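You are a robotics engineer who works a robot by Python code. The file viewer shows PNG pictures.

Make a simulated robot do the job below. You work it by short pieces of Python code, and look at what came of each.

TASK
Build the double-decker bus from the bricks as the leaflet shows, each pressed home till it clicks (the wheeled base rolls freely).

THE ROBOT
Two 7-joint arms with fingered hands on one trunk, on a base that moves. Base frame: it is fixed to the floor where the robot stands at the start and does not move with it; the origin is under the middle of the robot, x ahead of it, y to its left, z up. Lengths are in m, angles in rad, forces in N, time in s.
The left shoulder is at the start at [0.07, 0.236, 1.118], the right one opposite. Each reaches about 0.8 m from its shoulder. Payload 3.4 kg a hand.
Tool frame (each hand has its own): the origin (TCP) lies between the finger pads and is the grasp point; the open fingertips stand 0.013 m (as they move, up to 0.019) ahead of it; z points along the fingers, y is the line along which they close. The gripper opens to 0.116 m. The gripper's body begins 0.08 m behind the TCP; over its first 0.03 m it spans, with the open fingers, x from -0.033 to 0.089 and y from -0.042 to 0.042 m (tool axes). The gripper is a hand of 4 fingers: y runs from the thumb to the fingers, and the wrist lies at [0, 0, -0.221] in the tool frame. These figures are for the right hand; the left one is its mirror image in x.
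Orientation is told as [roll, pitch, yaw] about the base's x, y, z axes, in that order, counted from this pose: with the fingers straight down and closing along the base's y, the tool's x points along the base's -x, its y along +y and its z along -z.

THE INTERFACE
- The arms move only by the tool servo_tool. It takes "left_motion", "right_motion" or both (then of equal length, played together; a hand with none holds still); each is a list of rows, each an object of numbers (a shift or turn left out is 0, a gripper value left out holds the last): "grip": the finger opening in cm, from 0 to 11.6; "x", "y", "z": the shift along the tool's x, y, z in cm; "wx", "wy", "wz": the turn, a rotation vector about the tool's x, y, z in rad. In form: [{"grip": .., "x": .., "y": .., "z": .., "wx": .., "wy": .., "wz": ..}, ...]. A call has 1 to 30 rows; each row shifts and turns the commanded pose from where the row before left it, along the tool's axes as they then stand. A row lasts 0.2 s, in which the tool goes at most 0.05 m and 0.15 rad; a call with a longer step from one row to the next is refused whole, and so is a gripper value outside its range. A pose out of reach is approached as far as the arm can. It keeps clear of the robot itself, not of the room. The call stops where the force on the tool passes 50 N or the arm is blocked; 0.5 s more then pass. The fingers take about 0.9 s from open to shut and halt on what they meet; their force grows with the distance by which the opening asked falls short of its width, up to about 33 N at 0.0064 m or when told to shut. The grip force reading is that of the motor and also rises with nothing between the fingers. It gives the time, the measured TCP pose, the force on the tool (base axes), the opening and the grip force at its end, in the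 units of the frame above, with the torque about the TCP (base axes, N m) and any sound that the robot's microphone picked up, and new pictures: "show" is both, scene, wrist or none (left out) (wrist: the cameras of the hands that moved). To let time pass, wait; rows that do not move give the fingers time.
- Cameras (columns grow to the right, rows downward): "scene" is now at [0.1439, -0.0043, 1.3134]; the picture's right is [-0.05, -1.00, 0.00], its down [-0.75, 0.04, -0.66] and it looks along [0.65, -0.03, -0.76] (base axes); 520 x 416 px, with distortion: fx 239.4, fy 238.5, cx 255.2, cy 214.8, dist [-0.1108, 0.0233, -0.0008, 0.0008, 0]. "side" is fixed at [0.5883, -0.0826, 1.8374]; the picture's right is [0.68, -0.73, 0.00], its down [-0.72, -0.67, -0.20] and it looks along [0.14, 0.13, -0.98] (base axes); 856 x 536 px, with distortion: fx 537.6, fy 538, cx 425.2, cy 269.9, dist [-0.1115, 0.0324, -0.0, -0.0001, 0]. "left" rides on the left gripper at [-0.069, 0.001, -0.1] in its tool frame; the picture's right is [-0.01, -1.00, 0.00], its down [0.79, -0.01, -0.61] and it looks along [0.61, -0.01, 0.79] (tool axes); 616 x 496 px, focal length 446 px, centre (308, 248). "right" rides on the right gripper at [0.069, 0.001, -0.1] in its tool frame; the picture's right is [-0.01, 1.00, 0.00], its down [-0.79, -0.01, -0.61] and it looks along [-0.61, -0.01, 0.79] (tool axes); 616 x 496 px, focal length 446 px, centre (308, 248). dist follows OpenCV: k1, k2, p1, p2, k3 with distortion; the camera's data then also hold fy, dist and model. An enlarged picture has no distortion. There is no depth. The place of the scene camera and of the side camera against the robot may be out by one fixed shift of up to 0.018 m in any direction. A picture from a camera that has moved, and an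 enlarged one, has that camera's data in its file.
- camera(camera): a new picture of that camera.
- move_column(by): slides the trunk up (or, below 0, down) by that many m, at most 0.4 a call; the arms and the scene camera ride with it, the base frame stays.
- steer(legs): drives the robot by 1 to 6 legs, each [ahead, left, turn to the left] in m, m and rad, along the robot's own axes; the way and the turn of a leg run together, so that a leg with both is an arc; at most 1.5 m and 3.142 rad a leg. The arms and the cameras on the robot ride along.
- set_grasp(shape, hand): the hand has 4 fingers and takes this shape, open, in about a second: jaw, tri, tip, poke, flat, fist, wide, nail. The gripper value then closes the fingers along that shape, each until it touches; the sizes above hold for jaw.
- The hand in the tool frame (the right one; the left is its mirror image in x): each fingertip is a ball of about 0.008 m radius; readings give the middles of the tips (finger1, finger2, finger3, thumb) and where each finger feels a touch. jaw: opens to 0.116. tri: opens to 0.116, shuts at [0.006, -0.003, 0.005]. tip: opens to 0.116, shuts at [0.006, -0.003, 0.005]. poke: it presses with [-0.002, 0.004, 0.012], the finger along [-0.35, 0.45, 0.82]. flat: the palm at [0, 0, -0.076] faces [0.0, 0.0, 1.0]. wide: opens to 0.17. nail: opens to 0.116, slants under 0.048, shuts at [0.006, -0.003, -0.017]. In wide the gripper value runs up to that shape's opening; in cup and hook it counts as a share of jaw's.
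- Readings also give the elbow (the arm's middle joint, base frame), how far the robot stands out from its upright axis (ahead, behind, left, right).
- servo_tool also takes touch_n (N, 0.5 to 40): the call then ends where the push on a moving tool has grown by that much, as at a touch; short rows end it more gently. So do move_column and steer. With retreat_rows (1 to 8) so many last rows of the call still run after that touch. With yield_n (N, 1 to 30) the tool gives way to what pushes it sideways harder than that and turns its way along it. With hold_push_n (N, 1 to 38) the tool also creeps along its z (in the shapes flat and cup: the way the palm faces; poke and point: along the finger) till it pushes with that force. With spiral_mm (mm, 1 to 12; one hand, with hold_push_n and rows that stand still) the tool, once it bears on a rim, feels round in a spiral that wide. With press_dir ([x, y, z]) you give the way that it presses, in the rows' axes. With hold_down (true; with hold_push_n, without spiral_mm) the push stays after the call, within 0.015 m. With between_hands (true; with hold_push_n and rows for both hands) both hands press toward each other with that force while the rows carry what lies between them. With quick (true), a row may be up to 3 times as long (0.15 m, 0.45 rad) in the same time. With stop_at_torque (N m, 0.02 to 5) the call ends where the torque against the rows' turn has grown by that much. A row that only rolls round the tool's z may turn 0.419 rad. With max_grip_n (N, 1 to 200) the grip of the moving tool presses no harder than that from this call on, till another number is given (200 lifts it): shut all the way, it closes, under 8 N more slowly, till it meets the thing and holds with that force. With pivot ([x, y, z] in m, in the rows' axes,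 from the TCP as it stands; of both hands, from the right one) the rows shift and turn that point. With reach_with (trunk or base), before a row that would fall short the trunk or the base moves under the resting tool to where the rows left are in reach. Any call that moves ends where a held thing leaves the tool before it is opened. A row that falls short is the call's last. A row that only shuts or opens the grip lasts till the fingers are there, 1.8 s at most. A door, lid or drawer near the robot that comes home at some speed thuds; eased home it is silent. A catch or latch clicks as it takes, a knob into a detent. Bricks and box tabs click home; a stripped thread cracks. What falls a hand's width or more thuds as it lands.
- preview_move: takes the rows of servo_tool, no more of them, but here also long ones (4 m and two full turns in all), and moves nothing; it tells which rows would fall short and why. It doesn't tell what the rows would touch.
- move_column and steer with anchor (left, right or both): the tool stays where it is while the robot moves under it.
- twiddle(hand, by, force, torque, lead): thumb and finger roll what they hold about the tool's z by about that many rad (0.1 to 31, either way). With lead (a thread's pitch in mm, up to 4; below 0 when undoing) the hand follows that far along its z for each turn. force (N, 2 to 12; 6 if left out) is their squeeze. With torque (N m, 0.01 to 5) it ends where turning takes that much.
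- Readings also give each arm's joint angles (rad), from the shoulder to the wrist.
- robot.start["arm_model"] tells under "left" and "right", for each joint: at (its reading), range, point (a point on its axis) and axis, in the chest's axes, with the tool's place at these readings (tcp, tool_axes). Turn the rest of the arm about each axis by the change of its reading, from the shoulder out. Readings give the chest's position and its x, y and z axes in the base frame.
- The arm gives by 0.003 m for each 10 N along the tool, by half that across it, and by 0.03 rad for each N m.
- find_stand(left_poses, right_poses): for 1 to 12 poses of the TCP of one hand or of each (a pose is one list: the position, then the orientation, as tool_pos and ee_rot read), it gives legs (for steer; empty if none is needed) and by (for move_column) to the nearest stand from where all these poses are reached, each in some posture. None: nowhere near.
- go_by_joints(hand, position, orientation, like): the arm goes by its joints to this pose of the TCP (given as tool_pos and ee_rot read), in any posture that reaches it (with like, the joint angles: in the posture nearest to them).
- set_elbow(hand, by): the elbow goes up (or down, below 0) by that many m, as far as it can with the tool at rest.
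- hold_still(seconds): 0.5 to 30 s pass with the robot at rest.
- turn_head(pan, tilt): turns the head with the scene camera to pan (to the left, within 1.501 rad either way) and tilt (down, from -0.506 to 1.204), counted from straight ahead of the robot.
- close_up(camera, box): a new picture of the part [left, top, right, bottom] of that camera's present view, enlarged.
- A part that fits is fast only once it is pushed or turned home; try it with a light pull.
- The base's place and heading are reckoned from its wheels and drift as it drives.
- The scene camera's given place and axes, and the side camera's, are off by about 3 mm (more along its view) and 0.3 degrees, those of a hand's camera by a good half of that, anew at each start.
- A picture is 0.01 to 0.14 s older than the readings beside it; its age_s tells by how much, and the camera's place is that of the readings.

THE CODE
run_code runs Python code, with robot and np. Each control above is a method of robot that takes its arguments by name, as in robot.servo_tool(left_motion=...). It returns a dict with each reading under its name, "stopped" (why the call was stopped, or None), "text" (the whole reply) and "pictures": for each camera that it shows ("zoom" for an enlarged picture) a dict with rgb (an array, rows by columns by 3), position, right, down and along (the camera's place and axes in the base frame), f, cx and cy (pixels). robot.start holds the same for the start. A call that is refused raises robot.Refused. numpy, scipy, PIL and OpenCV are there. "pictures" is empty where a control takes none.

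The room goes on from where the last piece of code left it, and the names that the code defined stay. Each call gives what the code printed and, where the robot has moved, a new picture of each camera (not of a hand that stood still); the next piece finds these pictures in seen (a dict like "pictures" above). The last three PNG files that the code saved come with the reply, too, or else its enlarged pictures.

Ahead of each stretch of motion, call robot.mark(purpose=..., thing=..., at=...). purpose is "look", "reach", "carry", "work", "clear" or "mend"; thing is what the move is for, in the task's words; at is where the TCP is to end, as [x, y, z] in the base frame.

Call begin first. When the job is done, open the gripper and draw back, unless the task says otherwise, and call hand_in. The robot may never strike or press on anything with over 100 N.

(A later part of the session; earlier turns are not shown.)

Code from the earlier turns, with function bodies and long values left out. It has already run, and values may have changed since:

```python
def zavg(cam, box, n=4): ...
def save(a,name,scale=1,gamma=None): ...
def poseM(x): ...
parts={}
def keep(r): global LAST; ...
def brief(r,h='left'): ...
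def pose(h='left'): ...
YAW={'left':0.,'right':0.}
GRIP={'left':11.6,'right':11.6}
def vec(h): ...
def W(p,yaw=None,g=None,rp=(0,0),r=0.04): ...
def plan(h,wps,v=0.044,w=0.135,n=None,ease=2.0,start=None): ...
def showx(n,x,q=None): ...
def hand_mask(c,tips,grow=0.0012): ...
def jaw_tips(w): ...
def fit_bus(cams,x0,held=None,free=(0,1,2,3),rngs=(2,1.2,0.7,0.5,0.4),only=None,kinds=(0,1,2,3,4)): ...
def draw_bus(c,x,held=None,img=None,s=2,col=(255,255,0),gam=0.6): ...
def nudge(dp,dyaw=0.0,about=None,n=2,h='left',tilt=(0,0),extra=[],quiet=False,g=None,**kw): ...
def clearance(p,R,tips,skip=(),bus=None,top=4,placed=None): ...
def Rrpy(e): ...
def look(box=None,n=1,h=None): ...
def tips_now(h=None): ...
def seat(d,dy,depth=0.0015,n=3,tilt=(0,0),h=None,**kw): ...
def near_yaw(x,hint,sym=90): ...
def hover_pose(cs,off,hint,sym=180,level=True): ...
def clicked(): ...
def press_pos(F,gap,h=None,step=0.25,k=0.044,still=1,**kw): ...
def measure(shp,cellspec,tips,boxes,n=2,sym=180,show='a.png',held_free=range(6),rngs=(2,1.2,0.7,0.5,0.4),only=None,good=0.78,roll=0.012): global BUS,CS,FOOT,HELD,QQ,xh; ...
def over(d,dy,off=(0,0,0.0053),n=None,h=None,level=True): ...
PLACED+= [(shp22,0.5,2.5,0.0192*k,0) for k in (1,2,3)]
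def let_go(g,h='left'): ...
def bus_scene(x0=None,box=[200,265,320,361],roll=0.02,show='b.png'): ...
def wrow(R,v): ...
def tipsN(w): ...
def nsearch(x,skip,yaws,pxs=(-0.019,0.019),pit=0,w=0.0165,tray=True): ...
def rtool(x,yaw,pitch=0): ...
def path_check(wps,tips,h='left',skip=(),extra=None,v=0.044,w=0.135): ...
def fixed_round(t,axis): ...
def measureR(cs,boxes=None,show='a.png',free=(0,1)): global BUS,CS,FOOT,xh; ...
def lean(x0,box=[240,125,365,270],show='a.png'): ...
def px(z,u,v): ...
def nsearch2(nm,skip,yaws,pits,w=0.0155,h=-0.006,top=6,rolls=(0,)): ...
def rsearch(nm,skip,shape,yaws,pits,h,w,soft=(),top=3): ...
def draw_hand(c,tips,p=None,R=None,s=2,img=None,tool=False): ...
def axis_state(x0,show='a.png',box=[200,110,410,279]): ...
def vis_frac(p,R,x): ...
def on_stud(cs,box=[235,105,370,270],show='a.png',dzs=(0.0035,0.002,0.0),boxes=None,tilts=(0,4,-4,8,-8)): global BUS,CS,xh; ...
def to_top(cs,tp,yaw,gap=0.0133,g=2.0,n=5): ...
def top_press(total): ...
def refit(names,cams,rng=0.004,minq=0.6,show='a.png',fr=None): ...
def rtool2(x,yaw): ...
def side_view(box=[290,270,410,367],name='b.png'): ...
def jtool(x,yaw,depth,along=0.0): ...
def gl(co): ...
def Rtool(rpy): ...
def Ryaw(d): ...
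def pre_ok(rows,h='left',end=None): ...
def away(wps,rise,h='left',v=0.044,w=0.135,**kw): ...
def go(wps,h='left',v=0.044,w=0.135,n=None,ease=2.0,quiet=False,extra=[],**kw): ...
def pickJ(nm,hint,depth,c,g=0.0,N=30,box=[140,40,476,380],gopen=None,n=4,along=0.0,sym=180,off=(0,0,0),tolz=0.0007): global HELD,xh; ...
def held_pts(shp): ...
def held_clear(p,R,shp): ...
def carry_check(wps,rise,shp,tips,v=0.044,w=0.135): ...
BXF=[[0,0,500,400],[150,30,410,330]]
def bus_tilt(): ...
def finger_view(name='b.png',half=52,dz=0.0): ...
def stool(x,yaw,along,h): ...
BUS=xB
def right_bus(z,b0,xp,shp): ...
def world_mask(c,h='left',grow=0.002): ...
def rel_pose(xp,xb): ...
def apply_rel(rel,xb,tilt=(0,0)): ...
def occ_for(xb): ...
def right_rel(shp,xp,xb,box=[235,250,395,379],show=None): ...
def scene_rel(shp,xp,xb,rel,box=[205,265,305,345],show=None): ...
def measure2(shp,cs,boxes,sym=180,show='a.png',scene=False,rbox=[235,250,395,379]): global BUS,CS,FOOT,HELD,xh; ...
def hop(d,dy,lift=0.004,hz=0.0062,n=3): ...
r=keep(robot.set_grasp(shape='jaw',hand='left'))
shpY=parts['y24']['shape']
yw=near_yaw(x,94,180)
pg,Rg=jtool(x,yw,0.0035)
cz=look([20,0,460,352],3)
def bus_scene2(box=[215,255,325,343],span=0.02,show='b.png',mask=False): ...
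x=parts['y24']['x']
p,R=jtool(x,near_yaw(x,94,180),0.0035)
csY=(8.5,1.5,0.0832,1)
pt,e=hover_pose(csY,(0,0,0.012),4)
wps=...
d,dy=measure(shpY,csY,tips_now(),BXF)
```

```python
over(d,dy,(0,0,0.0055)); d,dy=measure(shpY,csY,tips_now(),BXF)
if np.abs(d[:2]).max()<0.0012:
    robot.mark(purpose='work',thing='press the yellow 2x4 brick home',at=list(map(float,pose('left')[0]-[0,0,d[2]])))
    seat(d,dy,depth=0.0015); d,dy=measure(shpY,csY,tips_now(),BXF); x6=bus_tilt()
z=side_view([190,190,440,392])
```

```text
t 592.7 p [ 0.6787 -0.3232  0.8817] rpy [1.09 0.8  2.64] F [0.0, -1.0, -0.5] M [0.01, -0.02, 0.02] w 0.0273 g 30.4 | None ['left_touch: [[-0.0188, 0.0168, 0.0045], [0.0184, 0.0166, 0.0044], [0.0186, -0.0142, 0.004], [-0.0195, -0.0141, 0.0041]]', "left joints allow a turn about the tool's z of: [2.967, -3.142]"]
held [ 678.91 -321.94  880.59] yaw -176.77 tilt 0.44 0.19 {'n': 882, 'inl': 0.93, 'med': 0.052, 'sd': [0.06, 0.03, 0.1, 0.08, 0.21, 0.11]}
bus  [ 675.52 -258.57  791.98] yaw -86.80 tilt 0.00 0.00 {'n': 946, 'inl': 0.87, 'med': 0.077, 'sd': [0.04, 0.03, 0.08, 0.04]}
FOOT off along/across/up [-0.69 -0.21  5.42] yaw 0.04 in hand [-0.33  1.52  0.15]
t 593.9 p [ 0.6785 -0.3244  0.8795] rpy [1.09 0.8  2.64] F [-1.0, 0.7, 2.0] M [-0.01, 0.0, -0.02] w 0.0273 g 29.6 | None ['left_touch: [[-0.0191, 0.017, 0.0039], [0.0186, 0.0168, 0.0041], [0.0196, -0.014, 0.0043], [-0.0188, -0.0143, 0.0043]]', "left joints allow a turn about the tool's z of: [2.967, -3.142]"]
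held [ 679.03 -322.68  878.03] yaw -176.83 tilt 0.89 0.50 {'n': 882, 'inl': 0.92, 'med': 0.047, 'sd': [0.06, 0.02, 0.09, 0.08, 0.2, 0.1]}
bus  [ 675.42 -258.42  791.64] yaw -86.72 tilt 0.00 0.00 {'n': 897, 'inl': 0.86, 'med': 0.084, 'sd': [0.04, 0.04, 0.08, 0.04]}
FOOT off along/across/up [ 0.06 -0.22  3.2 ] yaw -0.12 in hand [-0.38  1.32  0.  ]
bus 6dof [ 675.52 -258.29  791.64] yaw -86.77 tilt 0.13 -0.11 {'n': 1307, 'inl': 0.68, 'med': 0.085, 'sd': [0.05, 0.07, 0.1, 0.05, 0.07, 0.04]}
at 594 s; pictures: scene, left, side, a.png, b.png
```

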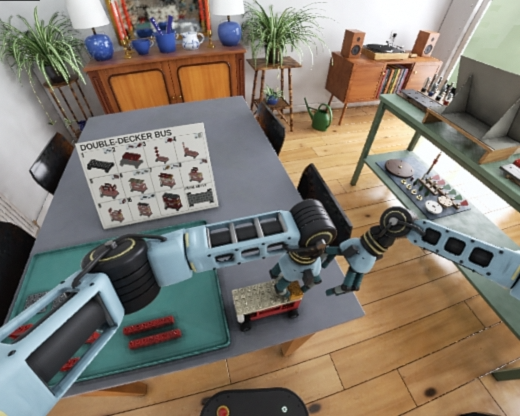

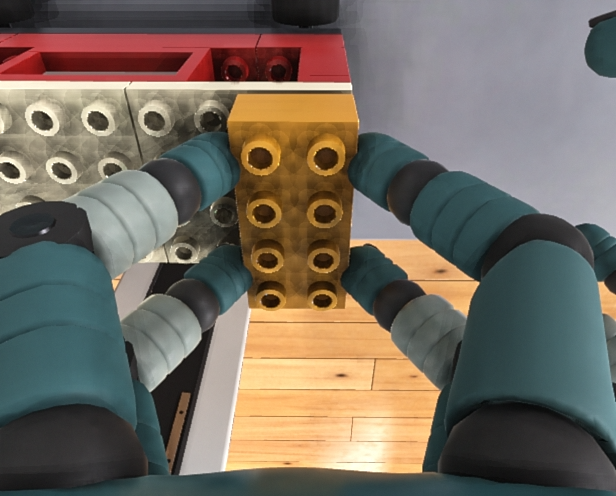

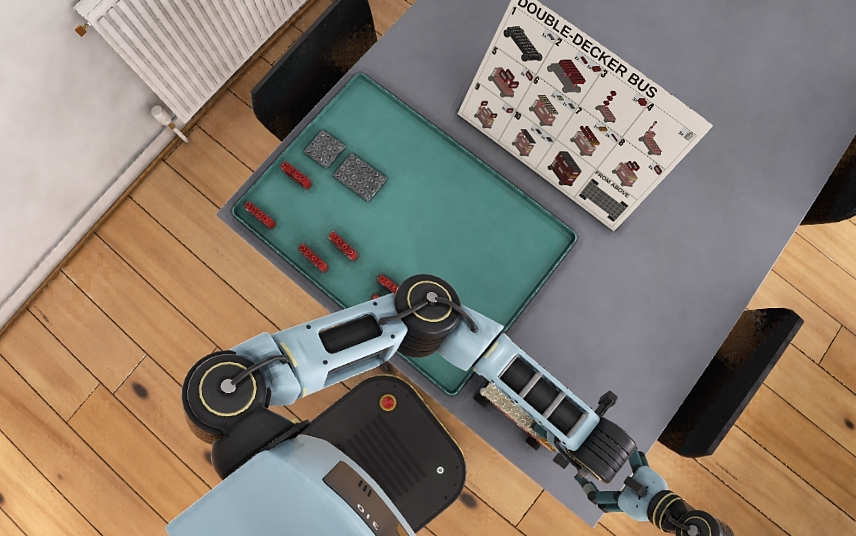

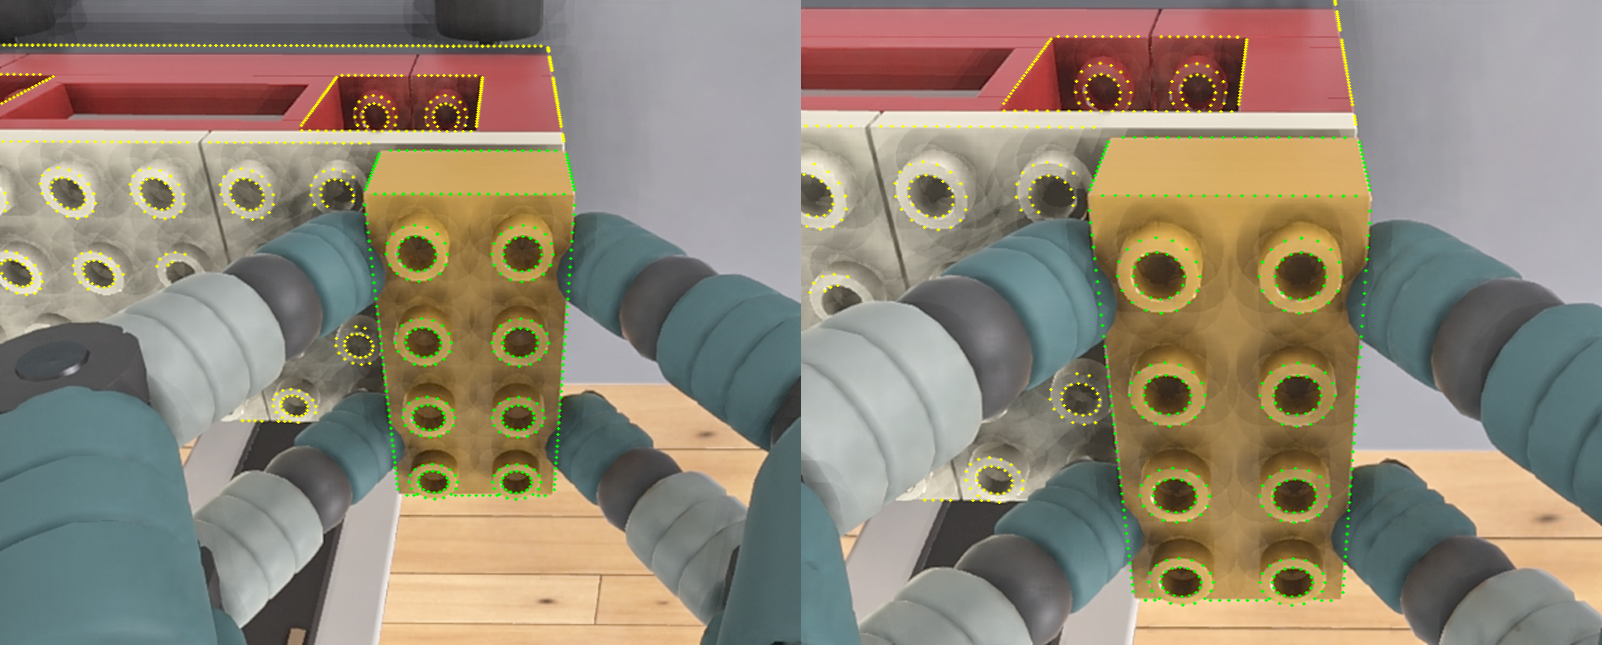

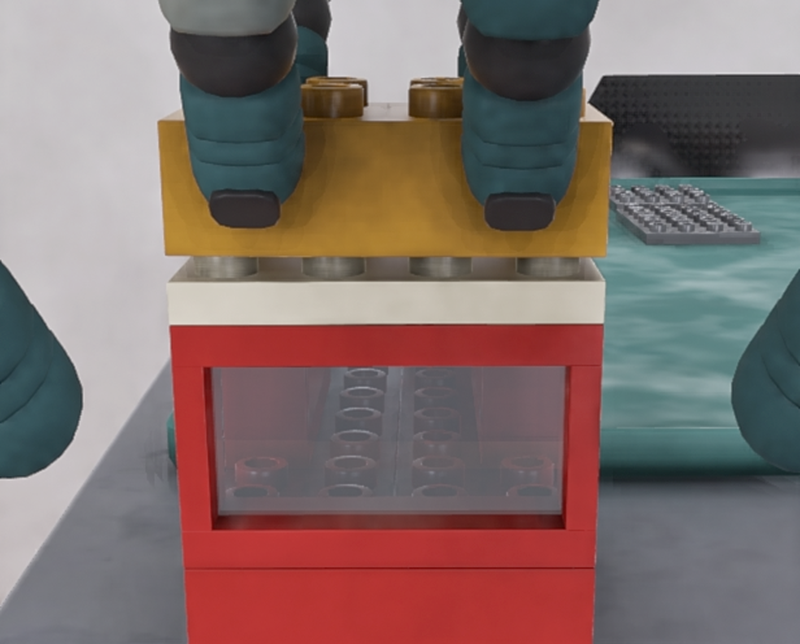

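```python
nudge([0,0,-0.0065],0,about=FOOT,n=4,tilt=(-1.8,-0.5),extra=[dict(z=0.0)]); print(clicked())
d,dy=measure(shpY,csY,tips_now(),BXF); x6=bus_tilt()
z=side_view([190,190,440,392])
```

```text
t 595.1 p [ 0.6795 -0.3234  0.8752] rpy [-0.69  0.46  2.64] F [0.2, 0.9, 16.8] M [0.05, -0.05, 0.01] w 0.0276 g 30.2 | None ['left_touch: [[-0.0191, 0.0169, 0.0043], [0.0191, 0.0168, 0.0039], [0.0193, -0.0152, 0.0044], [-0.019, -0.0153, 0.0032]]', "left joints allow a turn about the tool's z of: [2.967, -3.142]"]
False
held [ 678.8  -322.54  877.62] yaw -176.87 tilt -0.36 0.12 {'n': 883, 'inl': 0.92, 'med': 0.049, 'sd': [0.06, 0.02, 0.09, 0.08, 0.19, 0.1]}
bus  [ 675.39 -258.62  791.92] yaw -86.76 tilt 0.00 0.00 {'n': 856, 'inl': 0.88, 'med': 0.077, 'sd': [0.04, 0.03, 0.08, 0.04]}
FOOT off along/across/up [ 0.13 -0.25  2.5 ] yaw -0.1 in hand [-0.36  1.02 -0.47]
bus 6dof [ 675.48 -258.42  791.98] yaw -86.85 tilt 0.21 -0.08 {'n': 1238, 'inl': 0.7, 'med': 0.083, 'sd': [0.05, 0.07, 0.1, 0.04, 0.07, 0.04]}
at 595 s; pictures: scene, side, a.png, b.png
```

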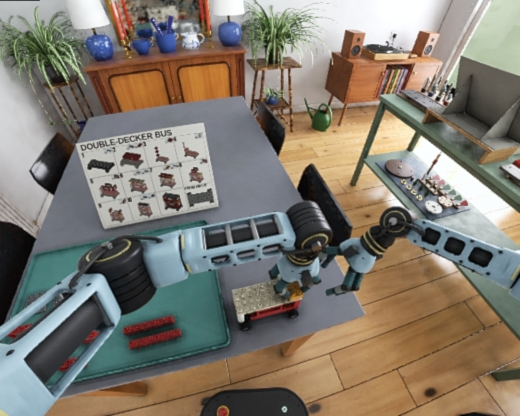

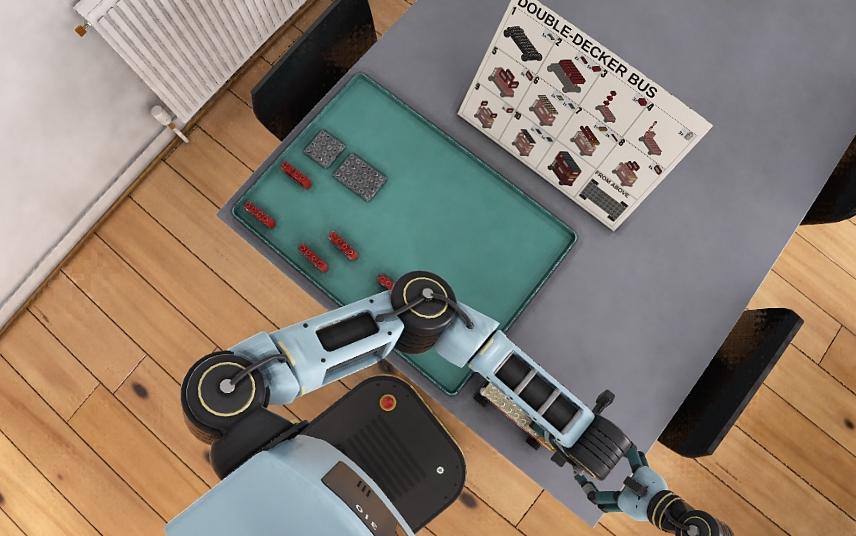

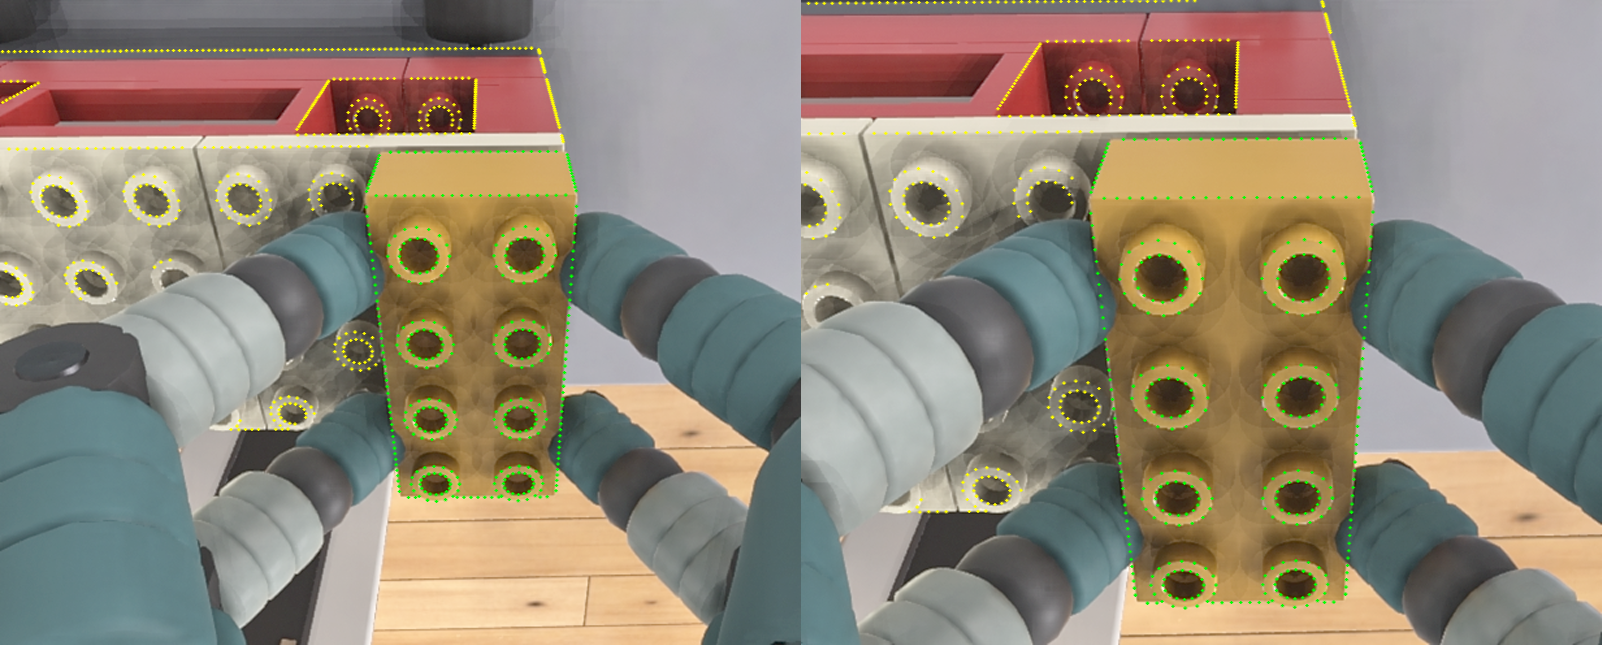

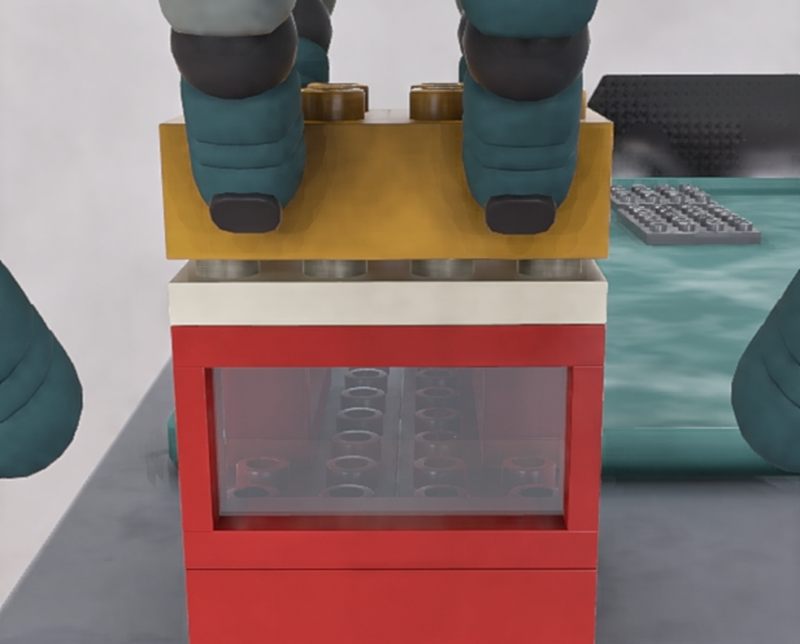

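```python
ck=press_pos(26,0.0025,step=0.2); print(ck,tips_now())
d,dy=measure(shpY,csY,tips_now(),BXF); x6=bus_tilt()
z=side_view([190,190,440,392])
```

```text
t 596.2 p [ 0.6791 -0.324   0.8731] rpy [-0.8   0.34  2.46] F [1.4, -0.2, 25.6] M [0.11, 0.01, 0.0] w 0.0281 g 29.8 | None ['left_touch: [[-0.0193, 0.0175, 0.0033], [0.0196, 0.0178, 0.0044], [0.019, -0.0152, 0.0044], [-0.0189, -0.0142, 0.0031]]', "left joints allow a turn about the tool's z of: [2.967, -3.142]"]
False [[-0.0187, 0.0219, 0.0047], [0.0188, 0.0218, 0.0043], [0.0192, -0.0186, 0.0041], [-0.02, -0.0191, 0.0029]]
held [ 678.42 -323.16  874.9 ] yaw -176.77 tilt -0.67 0.02 {'n': 836, 'inl': 0.92, 'med': 0.05, 'sd': [0.09, 0.02, 0.13, 0.08, 0.2, 0.14]}
bus  [ 674.96 -259.32  791.84] yaw -86.73 tilt 0.00 0.00 {'n': 886, 'inl': 0.85, 'med': 0.077, 'sd': [0.04, 0.03, 0.08, 0.04]}
FOOT off along/across/up [ 0.16 -0.21 -0.14] yaw -0.04 in hand [-0.45  1.25 -1.02]
bus 6dof [ 675.02 -259.26  791.83] yaw -86.74 tilt 0.07 -0.10 {'n': 1298, 'inl': 0.71, 'med': 0.079, 'sd': [0.04, 0.07, 0.1, 0.05, 0.08, 0.04]}
at 596 s; pictures: scene, left, side, a.png, b.png
```

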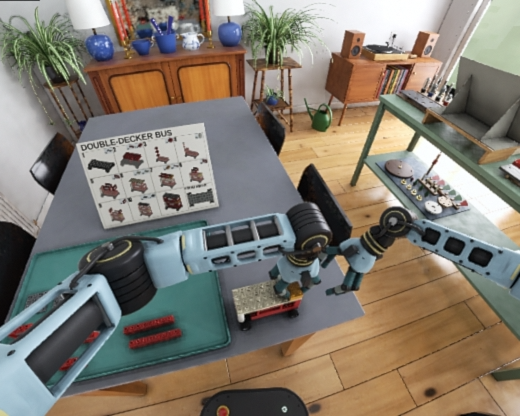

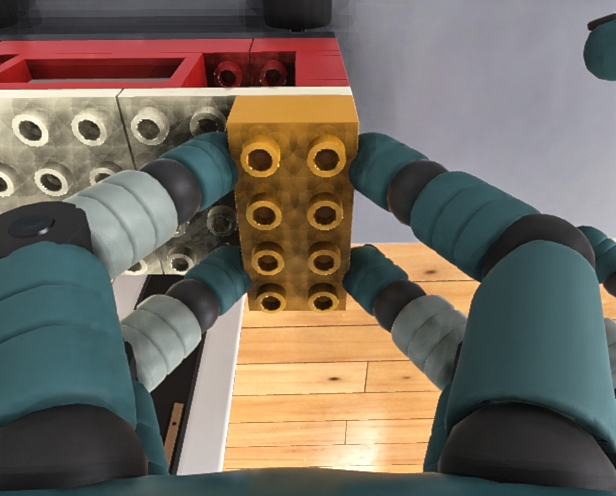

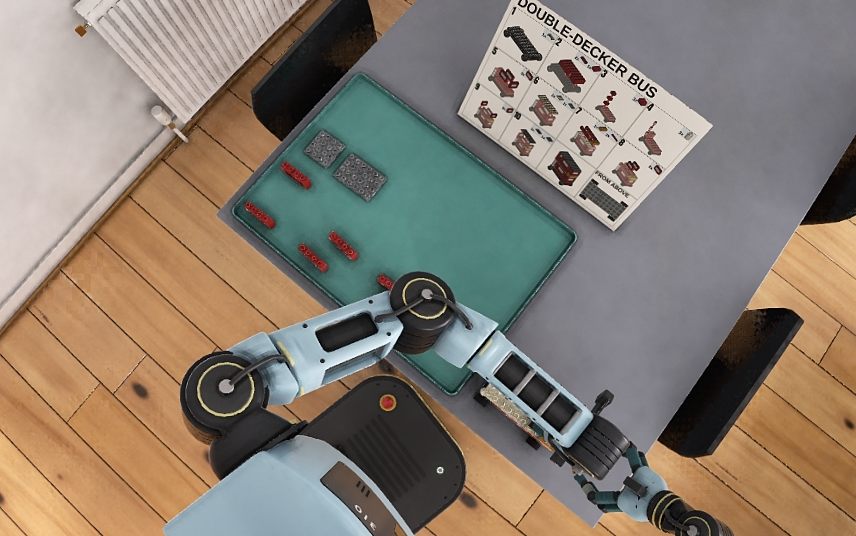

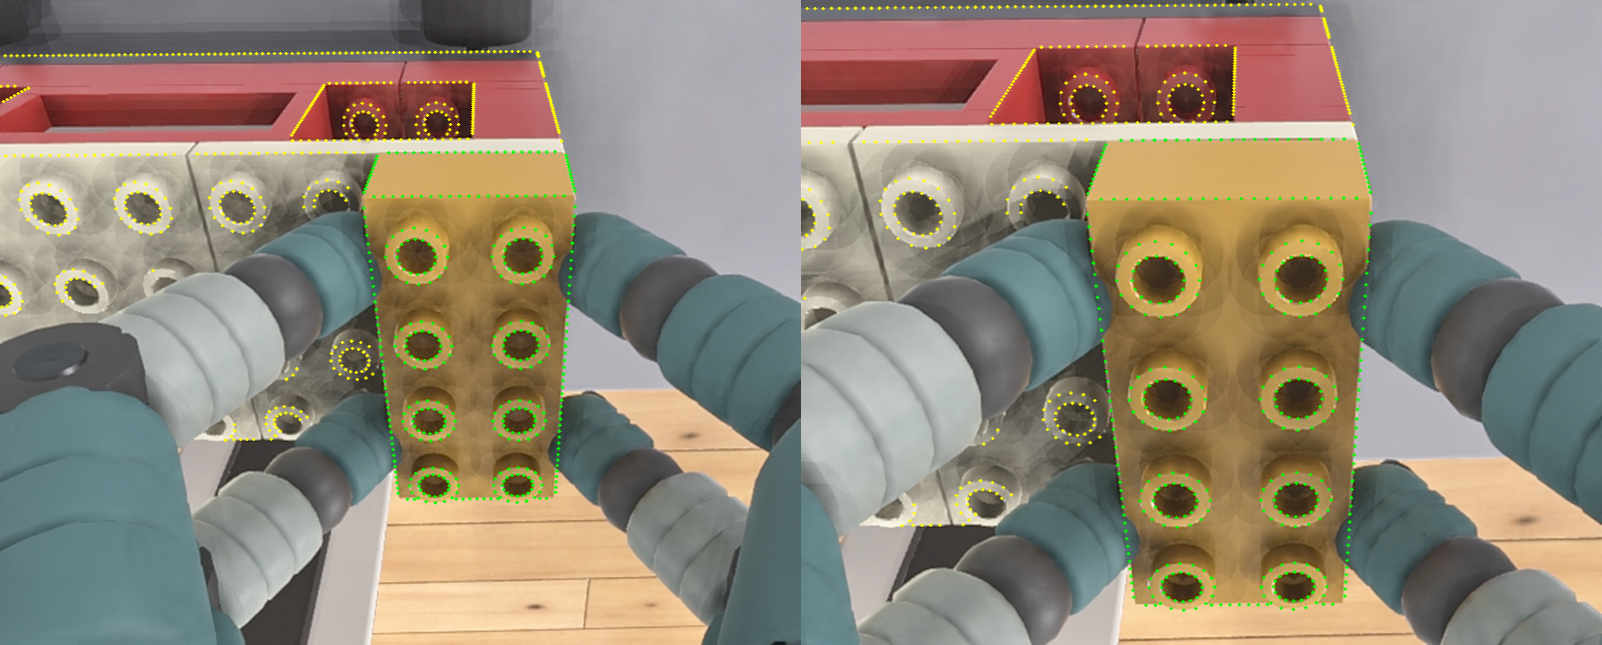

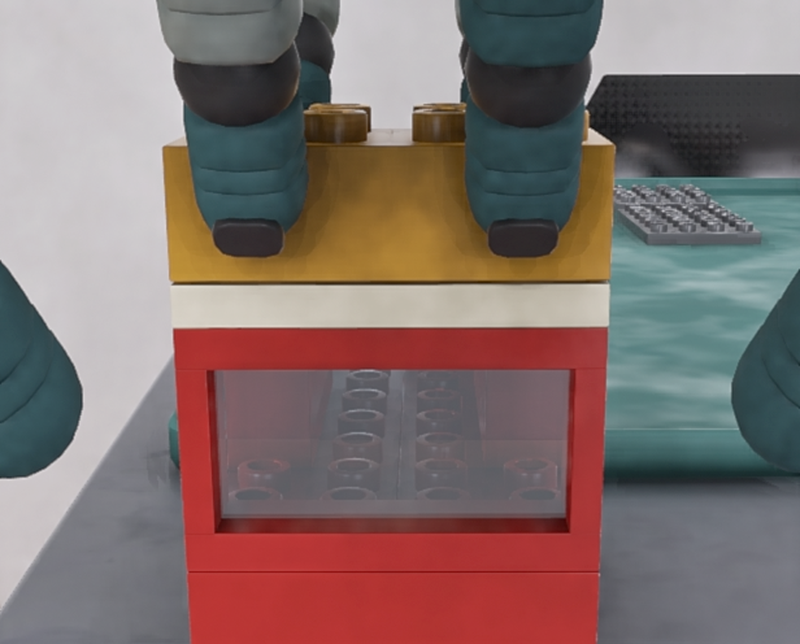

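```python
nudge([0,0,-0.0005],0,about=FOOT,n=3,tilt=(1.2,0),extra=[dict(z=0.0)]); ck=clicked(); print(ck)
d,dy=measure(shpY,csY,tips_now(),BXF); x6=bus_tilt()
z=side_view([190,190,440,392])
```

```text
t 597.3 p [ 0.6788 -0.3248  0.8733] rpy [0.11 0.34 2.29] F [2.0, -0.2, 26.7] M [0.13, -0.02, 0.02] w 0.0281 g 29.9 | None ['left_touch: [[-0.0192, 0.0164, 0.004], [0.019, 0.0172, 0.0038], [0.0192, -0.0146, 0.0043], [-0.0191, -0.0145, 0.0032]]', "left joints allow a turn about the tool's z of: [2.967, -3.142]", 'heard: click']
True
held [ 678.4  -322.98  875.25] yaw -176.91 tilt 0.32 0.09 {'n': 823, 'inl': 0.93, 'med': 0.052, 'sd': [0.1, 0.03, 0.13, 0.08, 0.2, 0.14]}
bus  [ 675.01 -258.87  792.47] yaw -86.80 tilt 0.00 0.00 {'n': 897, 'inl': 0.87, 'med': 0.079, 'sd': [0.04, 0.03, 0.08, 0.04]}
FOOT off along/across/up [ 0.09 -0.22 -0.42] yaw -0.11 in hand [-0.48  1.31 -1.06]
bus 6dof [ 675.06 -258.73  792.51] yaw -86.85 tilt 0.15 -0.06 {'n': 1320, 'inl': 0.73, 'med': 0.078, 'sd': [0.04, 0.07, 0.1, 0.04, 0.08, 0.04]}
at 597 s; pictures: scene, side, a.png, b.png
```

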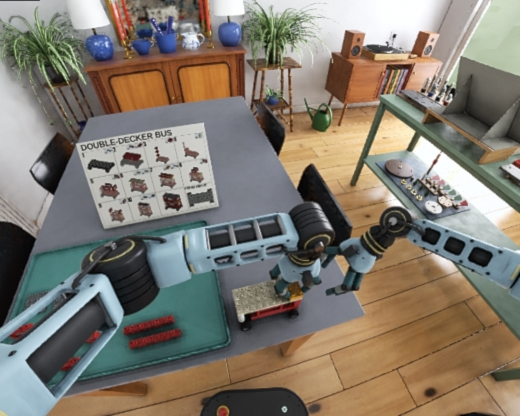

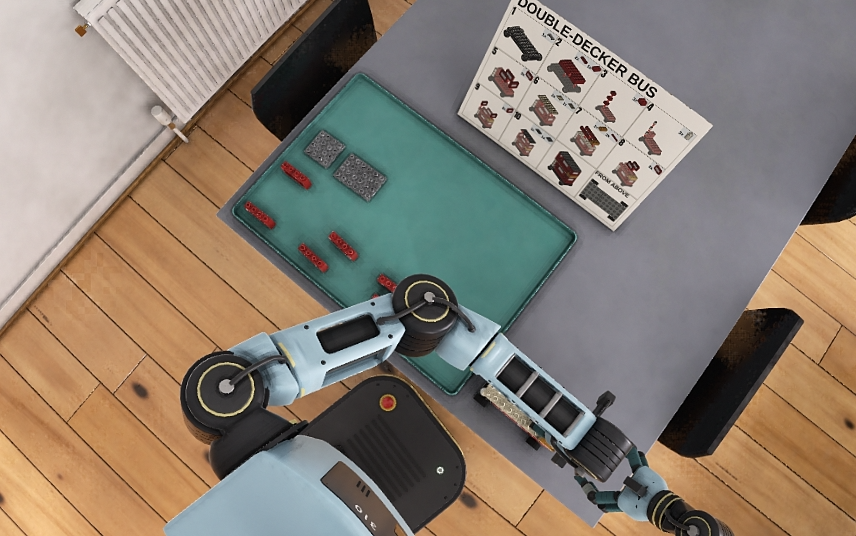

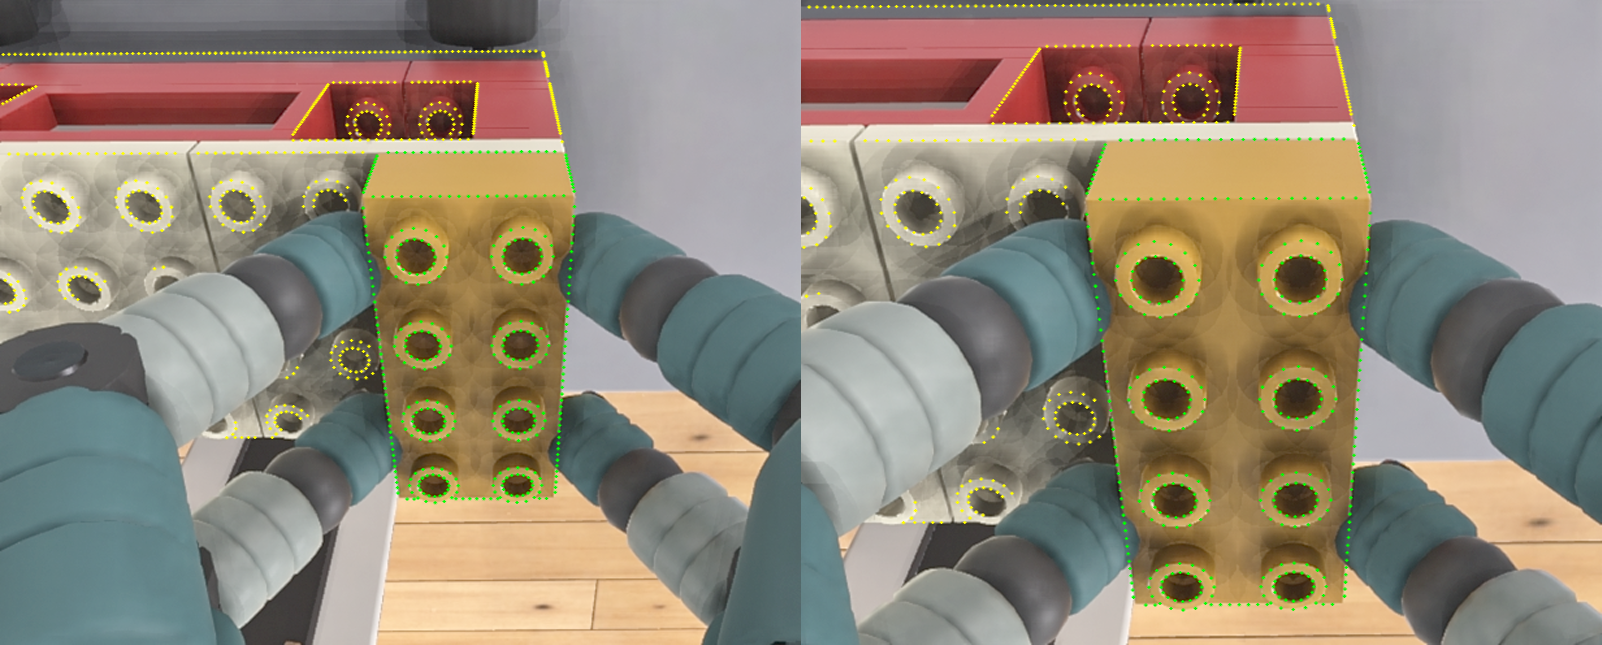

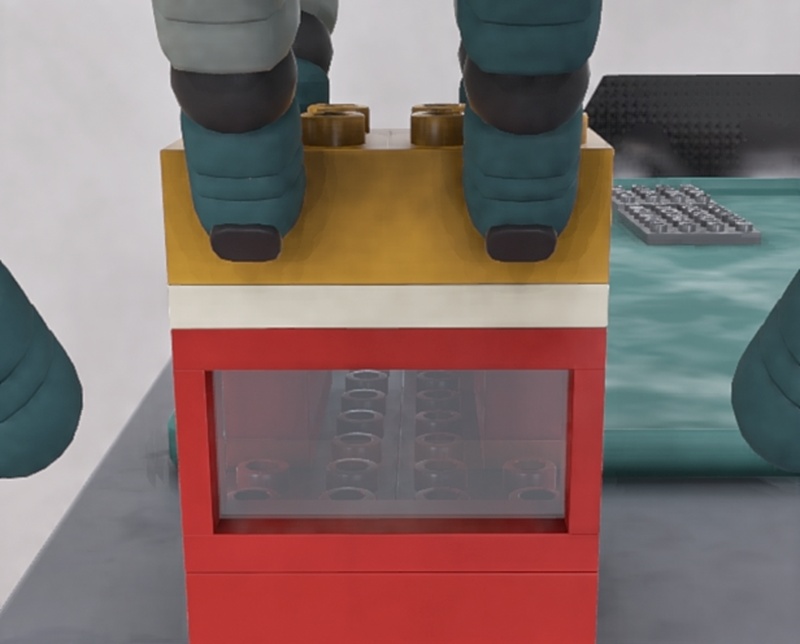

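```python
PLACED.append((shpY,)+csY); BUS[2]=0.7918
robot.mark(purpose='clear',thing='yellow 2x4 brick',at=[0.679,-0.324,0.878])
r=let_go(3.9)
for nm in ('l8A','l8B'):
    x=parts[nm]['x']; print(nm,(poseM(parts['l8A']['x'])[0].T@(parts['l8B']['x'][:3]-parts['l8A']['x'][:3])*1000).round(1))
    for roll in (0,-6,6,-10,10):
        for dep in (0.003,):
            for g in (0.020,0.022):
                best=None
                for oy in np.arange(-0.003,0.0031,0.0005):
                    R=Rrpy([roll,0,near_yaw(x,94,180)]); p=x[:3]-[0,0,dep]-R@np.array([0,oy,0.005]); cl=clearance(p,R,jaw_tips(g),top=2)
                    if best is None or cl[0][0]>best[0][0][0]: best=(cl,oy)
                print('  roll',roll,dep,g,best[0],round(best[1]*1000,1))
```

```text
t 599.3 p [ 0.6785 -0.3239  0.875 ] rpy [0.23 0.34 2.29] F [-0.4, -0.1, 0.2] M [0.0, -0.01, -0.01] w 0.0384 g 0.1 | None ['left_mean force: [-0.12, -0.28, -0.02]', "left joints allow a turn about the tool's z of: [2.967, -3.142]"]
   rows 4 tips [[-0.0189, 0.027, 0.0039], [0.019, 0.0281, 0.0048], [0.0185, -0.0268, 0.0051], [-0.0199, -0.027, 0.0045]] touch None
l8A [ 14.3 -38.    0. ]
  roll 0 0.003 0.02 [(0.5, 'l8A', 0), (0.5, 'l8B', 0)] 1.5
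  roll 0 0.003 0.022 [(0.5, 'l8A', 0), (0.6, 'l8B', 0)] 2.5
  roll -6 0.003 0.02 [(-1.1, 'l8A', 0), (-0.9, 'l8B', 1)] 3.0
  roll -6 0.003 0.022 [(-1.5, 'l8B', 1), (-0.1, 'l8A', 0)] 3.0
  roll 6 0.003 0.02 [(1.4, 'l8B', 0), (1.9, 'l8A', 2)] 0.0
  roll 6 0.003 0.022 [(1.5, 'l8B', 0), (1.9, 'l8A', 0)] 1.0
  roll -10 0.003 0.02 [(-2.5, 'l8B', 0), (-1.2, 'l8A', 0)] 3.0
  roll -10 0.003 0.022 [(-3.2, 'l8B', 1), (-0.2, 'l8A', 0)] 3.0
  roll 10 0.003 0.02 [(1.7, 'l8A', 2), (2.6, 'l8B', 0)] 0.0
  roll 10 0.003 0.022 [(2.2, 'l8A', 0), (2.3, 'l8B', 0)] 0.5
l8B [ 14.3 -38.    0. ]
  roll 0 0.003 0.02 [(0.5, 'l8A', 3), (0.5, 'l8B', 2)] -1.5
  roll 0 0.003 0.022 [(0.5, 'l8B', 2), (0.6, 'l8A', 3)] -2.5
  roll -6 0.003 0.02 [(1.5, 'l8A', 3), (1.9, 'l8B', 1)] 0.0
  roll -6 0.003 0.022 [(1.6, 'l8A', 3), (1.9, 'l8B', 2)] -1.0
  roll 6 0.003 0.02 [(-1.1, 'l8B', 3), (-0.9, 'l8A', 3)] -3.0
  roll 6 0.003 0.022 [(-1.6, 'l8A', 3), (-0.1, 'l8B', 2)] -3.0
  roll -10 0.003 0.02 [(1.7, 'l8B', 1), (2.7, 'l8A', 3)] 0.0
  roll -10 0.003 0.022 [(2.2, 'l8B', 2), (2.3, 'l8A', 3)] -0.5
  roll 10 0.003 0.02 [(-2.6, 'l8A', 3), (-1.2, 'l8B', 3)] -3.0
  roll 10 0.003 0.022 [(-3.3, 'l8A', 3), (-0.2, 'l8B', 3)] -3.0
at 599 s; pictures: scene, left, side
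```

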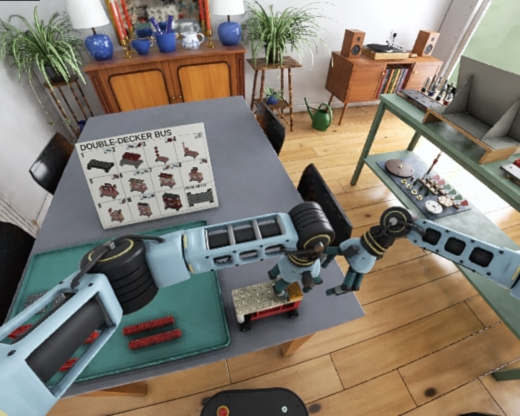

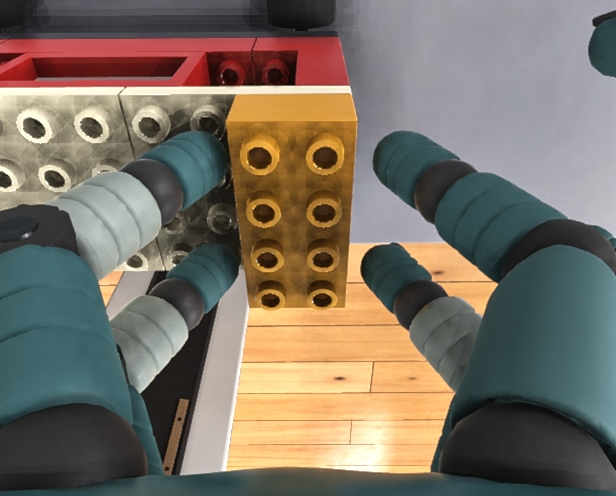

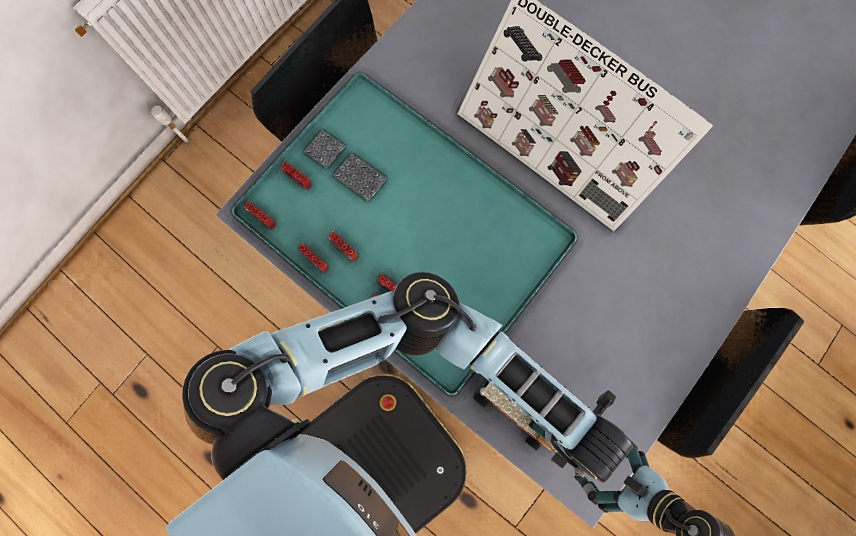

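```python
shpL=parts['l8A']['shape']; x=parts['l8A']['x']; yw=near_yaw(x,94,180); pg,Rg=jtool(x,yw,0.003)
robot.mark(purpose='reach',thing='first red 1x8 brick',at=list(map(float,pg)))
def away2(wps,rise,side,v=0.044,w=0.135):
    p,R=pose('left'); side=np.array(side,float)
    pre=[wrow(R,side*a+[0,0,rise*f]) for a,f in ((0.8,0.1),(0.2,0.3),(0,0.35),(0,0.25))]
    st=vec('left'); st[:3]+=side+[0,0,rise]; rows,X=plan('left',wps,v,w,start=st); assert len(pre+rows)<=30; pre_ok(pre+rows,'left',X[-1])
    r=keep(robot.servo_tool(left_motion=pre+rows)); YAW['left']=np.degrees(X[-1,5]);GRIP['left']=X[-1,6]; err=np.array(r['left_tool_pos'])-X[-1,:3]
    brief(r); print('   err mm',(err*1000).round(2),'rows',len(pre+rows))
    if np.linalg.norm(err)>0.014: raise RuntimeError('fell short')
wps=[W([0.68,-0.16,0.905],yaw=55,g=3.0,r=0.06),W(pg+[0,-0.03,0.055],yaw=yw,g=2.0,r=0.03),W(pg+[0,0,0.024],yaw=yw,g=2.0)]
carry_check(wps,0.028,None,jaw_tips(0.039))
away2(wps,0.028,[0,0.0013,0]); print(tips_now())
cz=look([60,0,480,340],3); cz['mask']=hand_mask(cz,tips_now()); refit(['l8A','l8B'],[cz],fr=(0,1,2,3))
xs=bus_scene2(span=0.008,show=None)
```

```text
rows 15 part [] hand [(10.1, 'l8B', 14), (10.9, 'bus15', 1), (24.9, 'bus13', 8)]
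t 604.2 p [0.6792 0.0515 0.81  ] rpy [-6.000e-02  1.100e-01  9.545e+01] F [0.1, 0.6, -0.3] M [-0.02, -0.01, 0.01] w 0.0196 g 0.0 | None ["left joints allow a turn about the tool's z of: [4.189, -2.443]"]
   err mm [0.45 0.51 0.5 ] rows 19
[[-0.0189, 0.0176, 0.0053], [0.0193, 0.0184, 0.0049], [0.0187, -0.0178, 0.0056], [-0.0186, -0.0184, 0.0056]]
l8A [679.69  51.31 782.55] yaw -84.46 tilt 0.00 0.00 {'n': 501, 'inl': 0.92, 'med': 0.081, 'sd': [0.03, 0.08, 0.14, 0.06]}
    moved [ 0.9  0.3 -1. ]
l8B [641.95  32.82 782.49] yaw -84.59 tilt 0.00 0.00 {'n': 287, 'inl': 0.95, 'med': 0.055, 'sd': [0.08, 0.09, 0.25, 0.06]}
    moved [-0.3 -0.3 -1. ]
bus scene [ 675.38 -260.78  788.5 ] yaw -86.76 tilt 0.00 0.00 {'n': 2031, 'inl': 0.67, 'med': 0.126, 'sd': [0.01, 0.02, 0.02]}
bus scene [ 675.85 -266.38  788.5 ] yaw -86.70 tilt 0.00 0.00 {'n': 1620, 'inl': 0.32, 'med': 0.243, 'sd': [0.02, 0.03, 0.03]}
bus scene [ 675.06 -254.04  788.5 ] yaw -86.62 tilt 0.00 0.00 {'n': 1563, 'inl': 0.26, 'med': 0.316, 'sd': [0.02, 0.04, 0.03]}
at 604 s; pictures: scene, left, side, a.png
```

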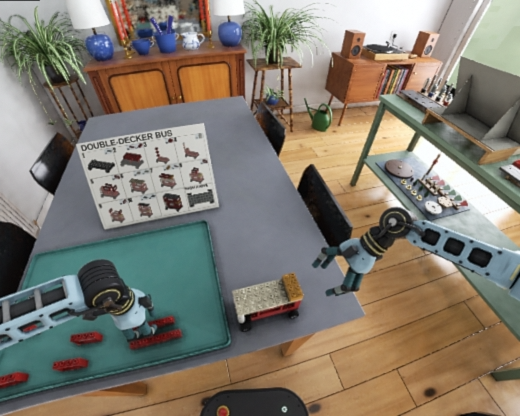

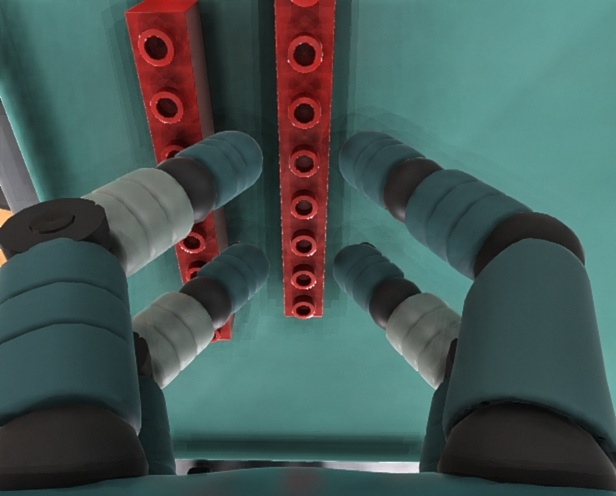

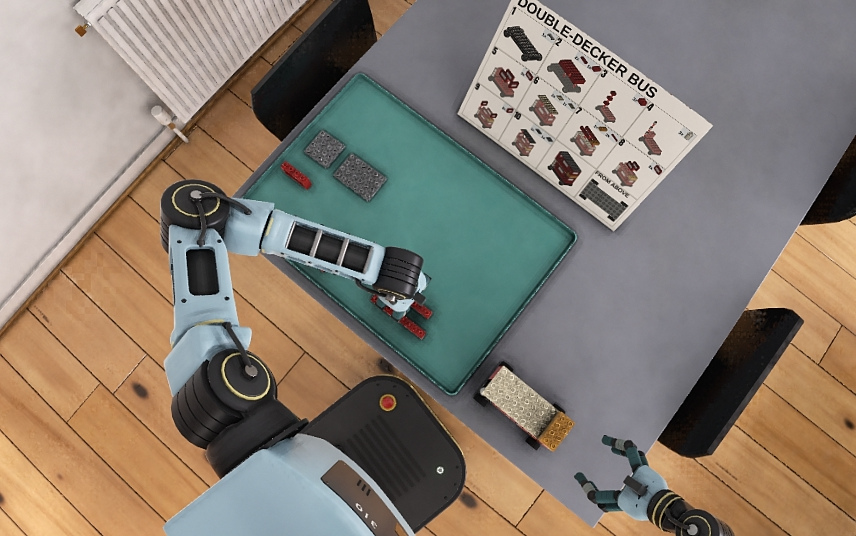

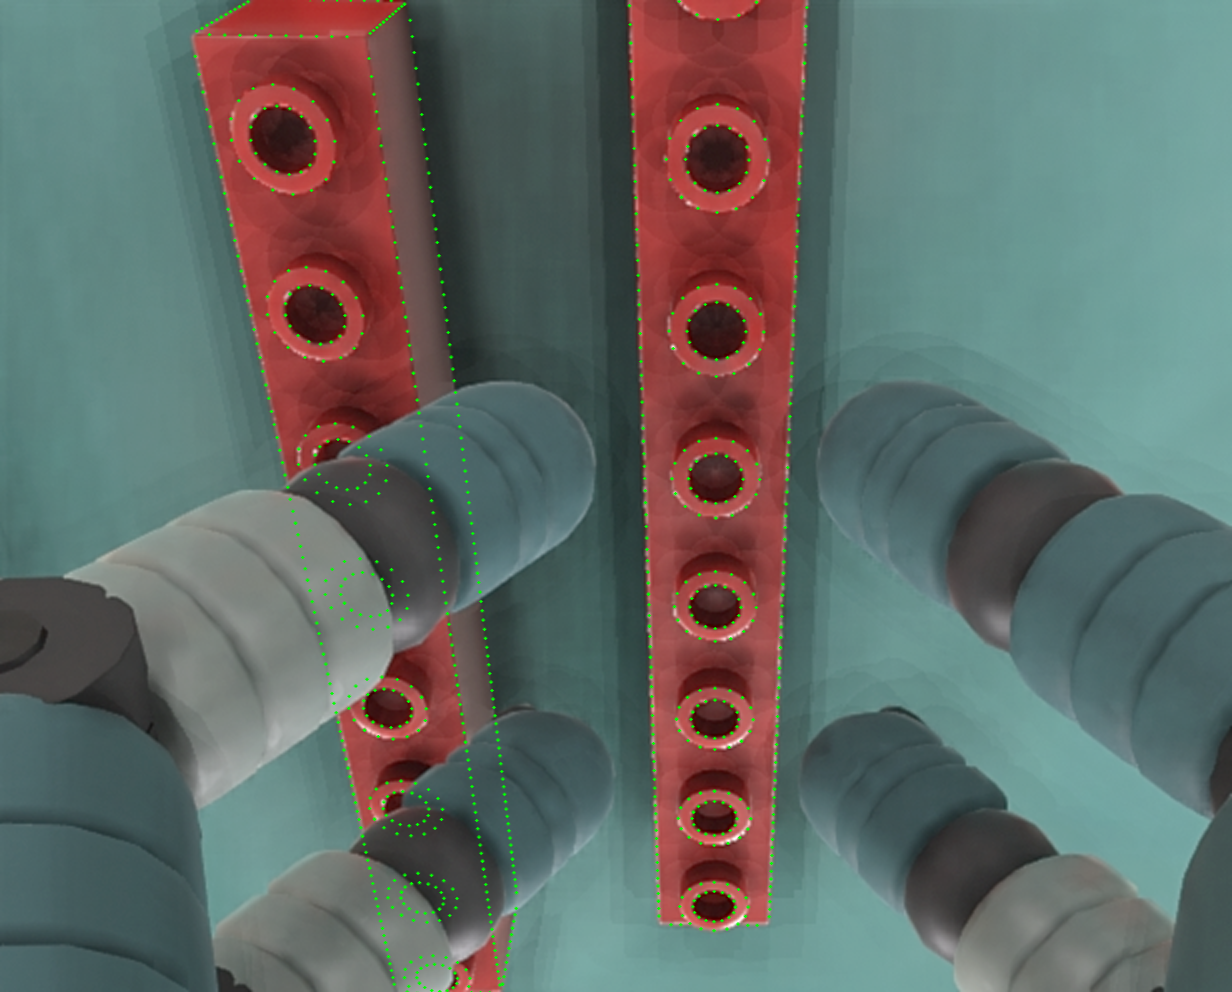

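```python
pickJ('l8A',94,0.003,cz,off=(0.0005,0,0),box=[100,0,500,380],tolz=0.0009)
```

```text
move [  1.3   1.8 -24.1] [0.05 0.02 0.  ]
t 605.4 p [0.6801 0.0538 0.7859] rpy [6.000e-02 0.000e+00 9.545e+01] F [0.8, 0.2, 0.3] M [0.0, -0.02, -0.03] w 0.0196 g 0.1 | None ["left joints allow a turn about the tool's z of: [4.189, -1.92]"]
l8A [679.73  52.95 784.47] yaw -84.49 tilt 0.00 0.00 {'n': 530, 'inl': 0.95, 'med': 0.068, 'sd': [0.03, 0.07, 0.1, 0.05]}
left to go (tool) [-0.28 -0.11 -0.08]
t 606.5 p [0.6801 0.0538 0.7859] rpy [6.000e-02 0.000e+00 9.545e+01] F [-1.0, 0.1, 0.0] M [0.0, -0.03, -0.03] w 0.0126 g 29.8 | None ['left_mean force: [-0.23, -0.06, -0.16]', 'left_touch: [[-0.0186, 0.0093, 0.004], [0.0173, 0.0079, 0.0032], [0.0191, -0.0076, 0.0043], [-0.0189, -0.0067, 0.0039]]', "left joints allow a turn about the tool's z of: [4.189, -1.92]"]
[[-0.0188, 0.0124, 0.0041], [0.019, 0.013, 0.0037], [0.0183, -0.0119, 0.0039], [-0.0185, -0.0121, 0.0032]]
held [679.62  53.13 786.01] yaw -83.55 tilt 0.48 -1.04 {'n': 453, 'inl': 0.94, 'med': 0.073, 'sd': [0.05, 0.15, 0.24, 0.05, 0.2, 0.7]}
in hand [-0.54  0.54  0.4 ] [ 0.005  0.019 -1.   ]
at 607 s; pictures: scene, left, side, a.png
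```

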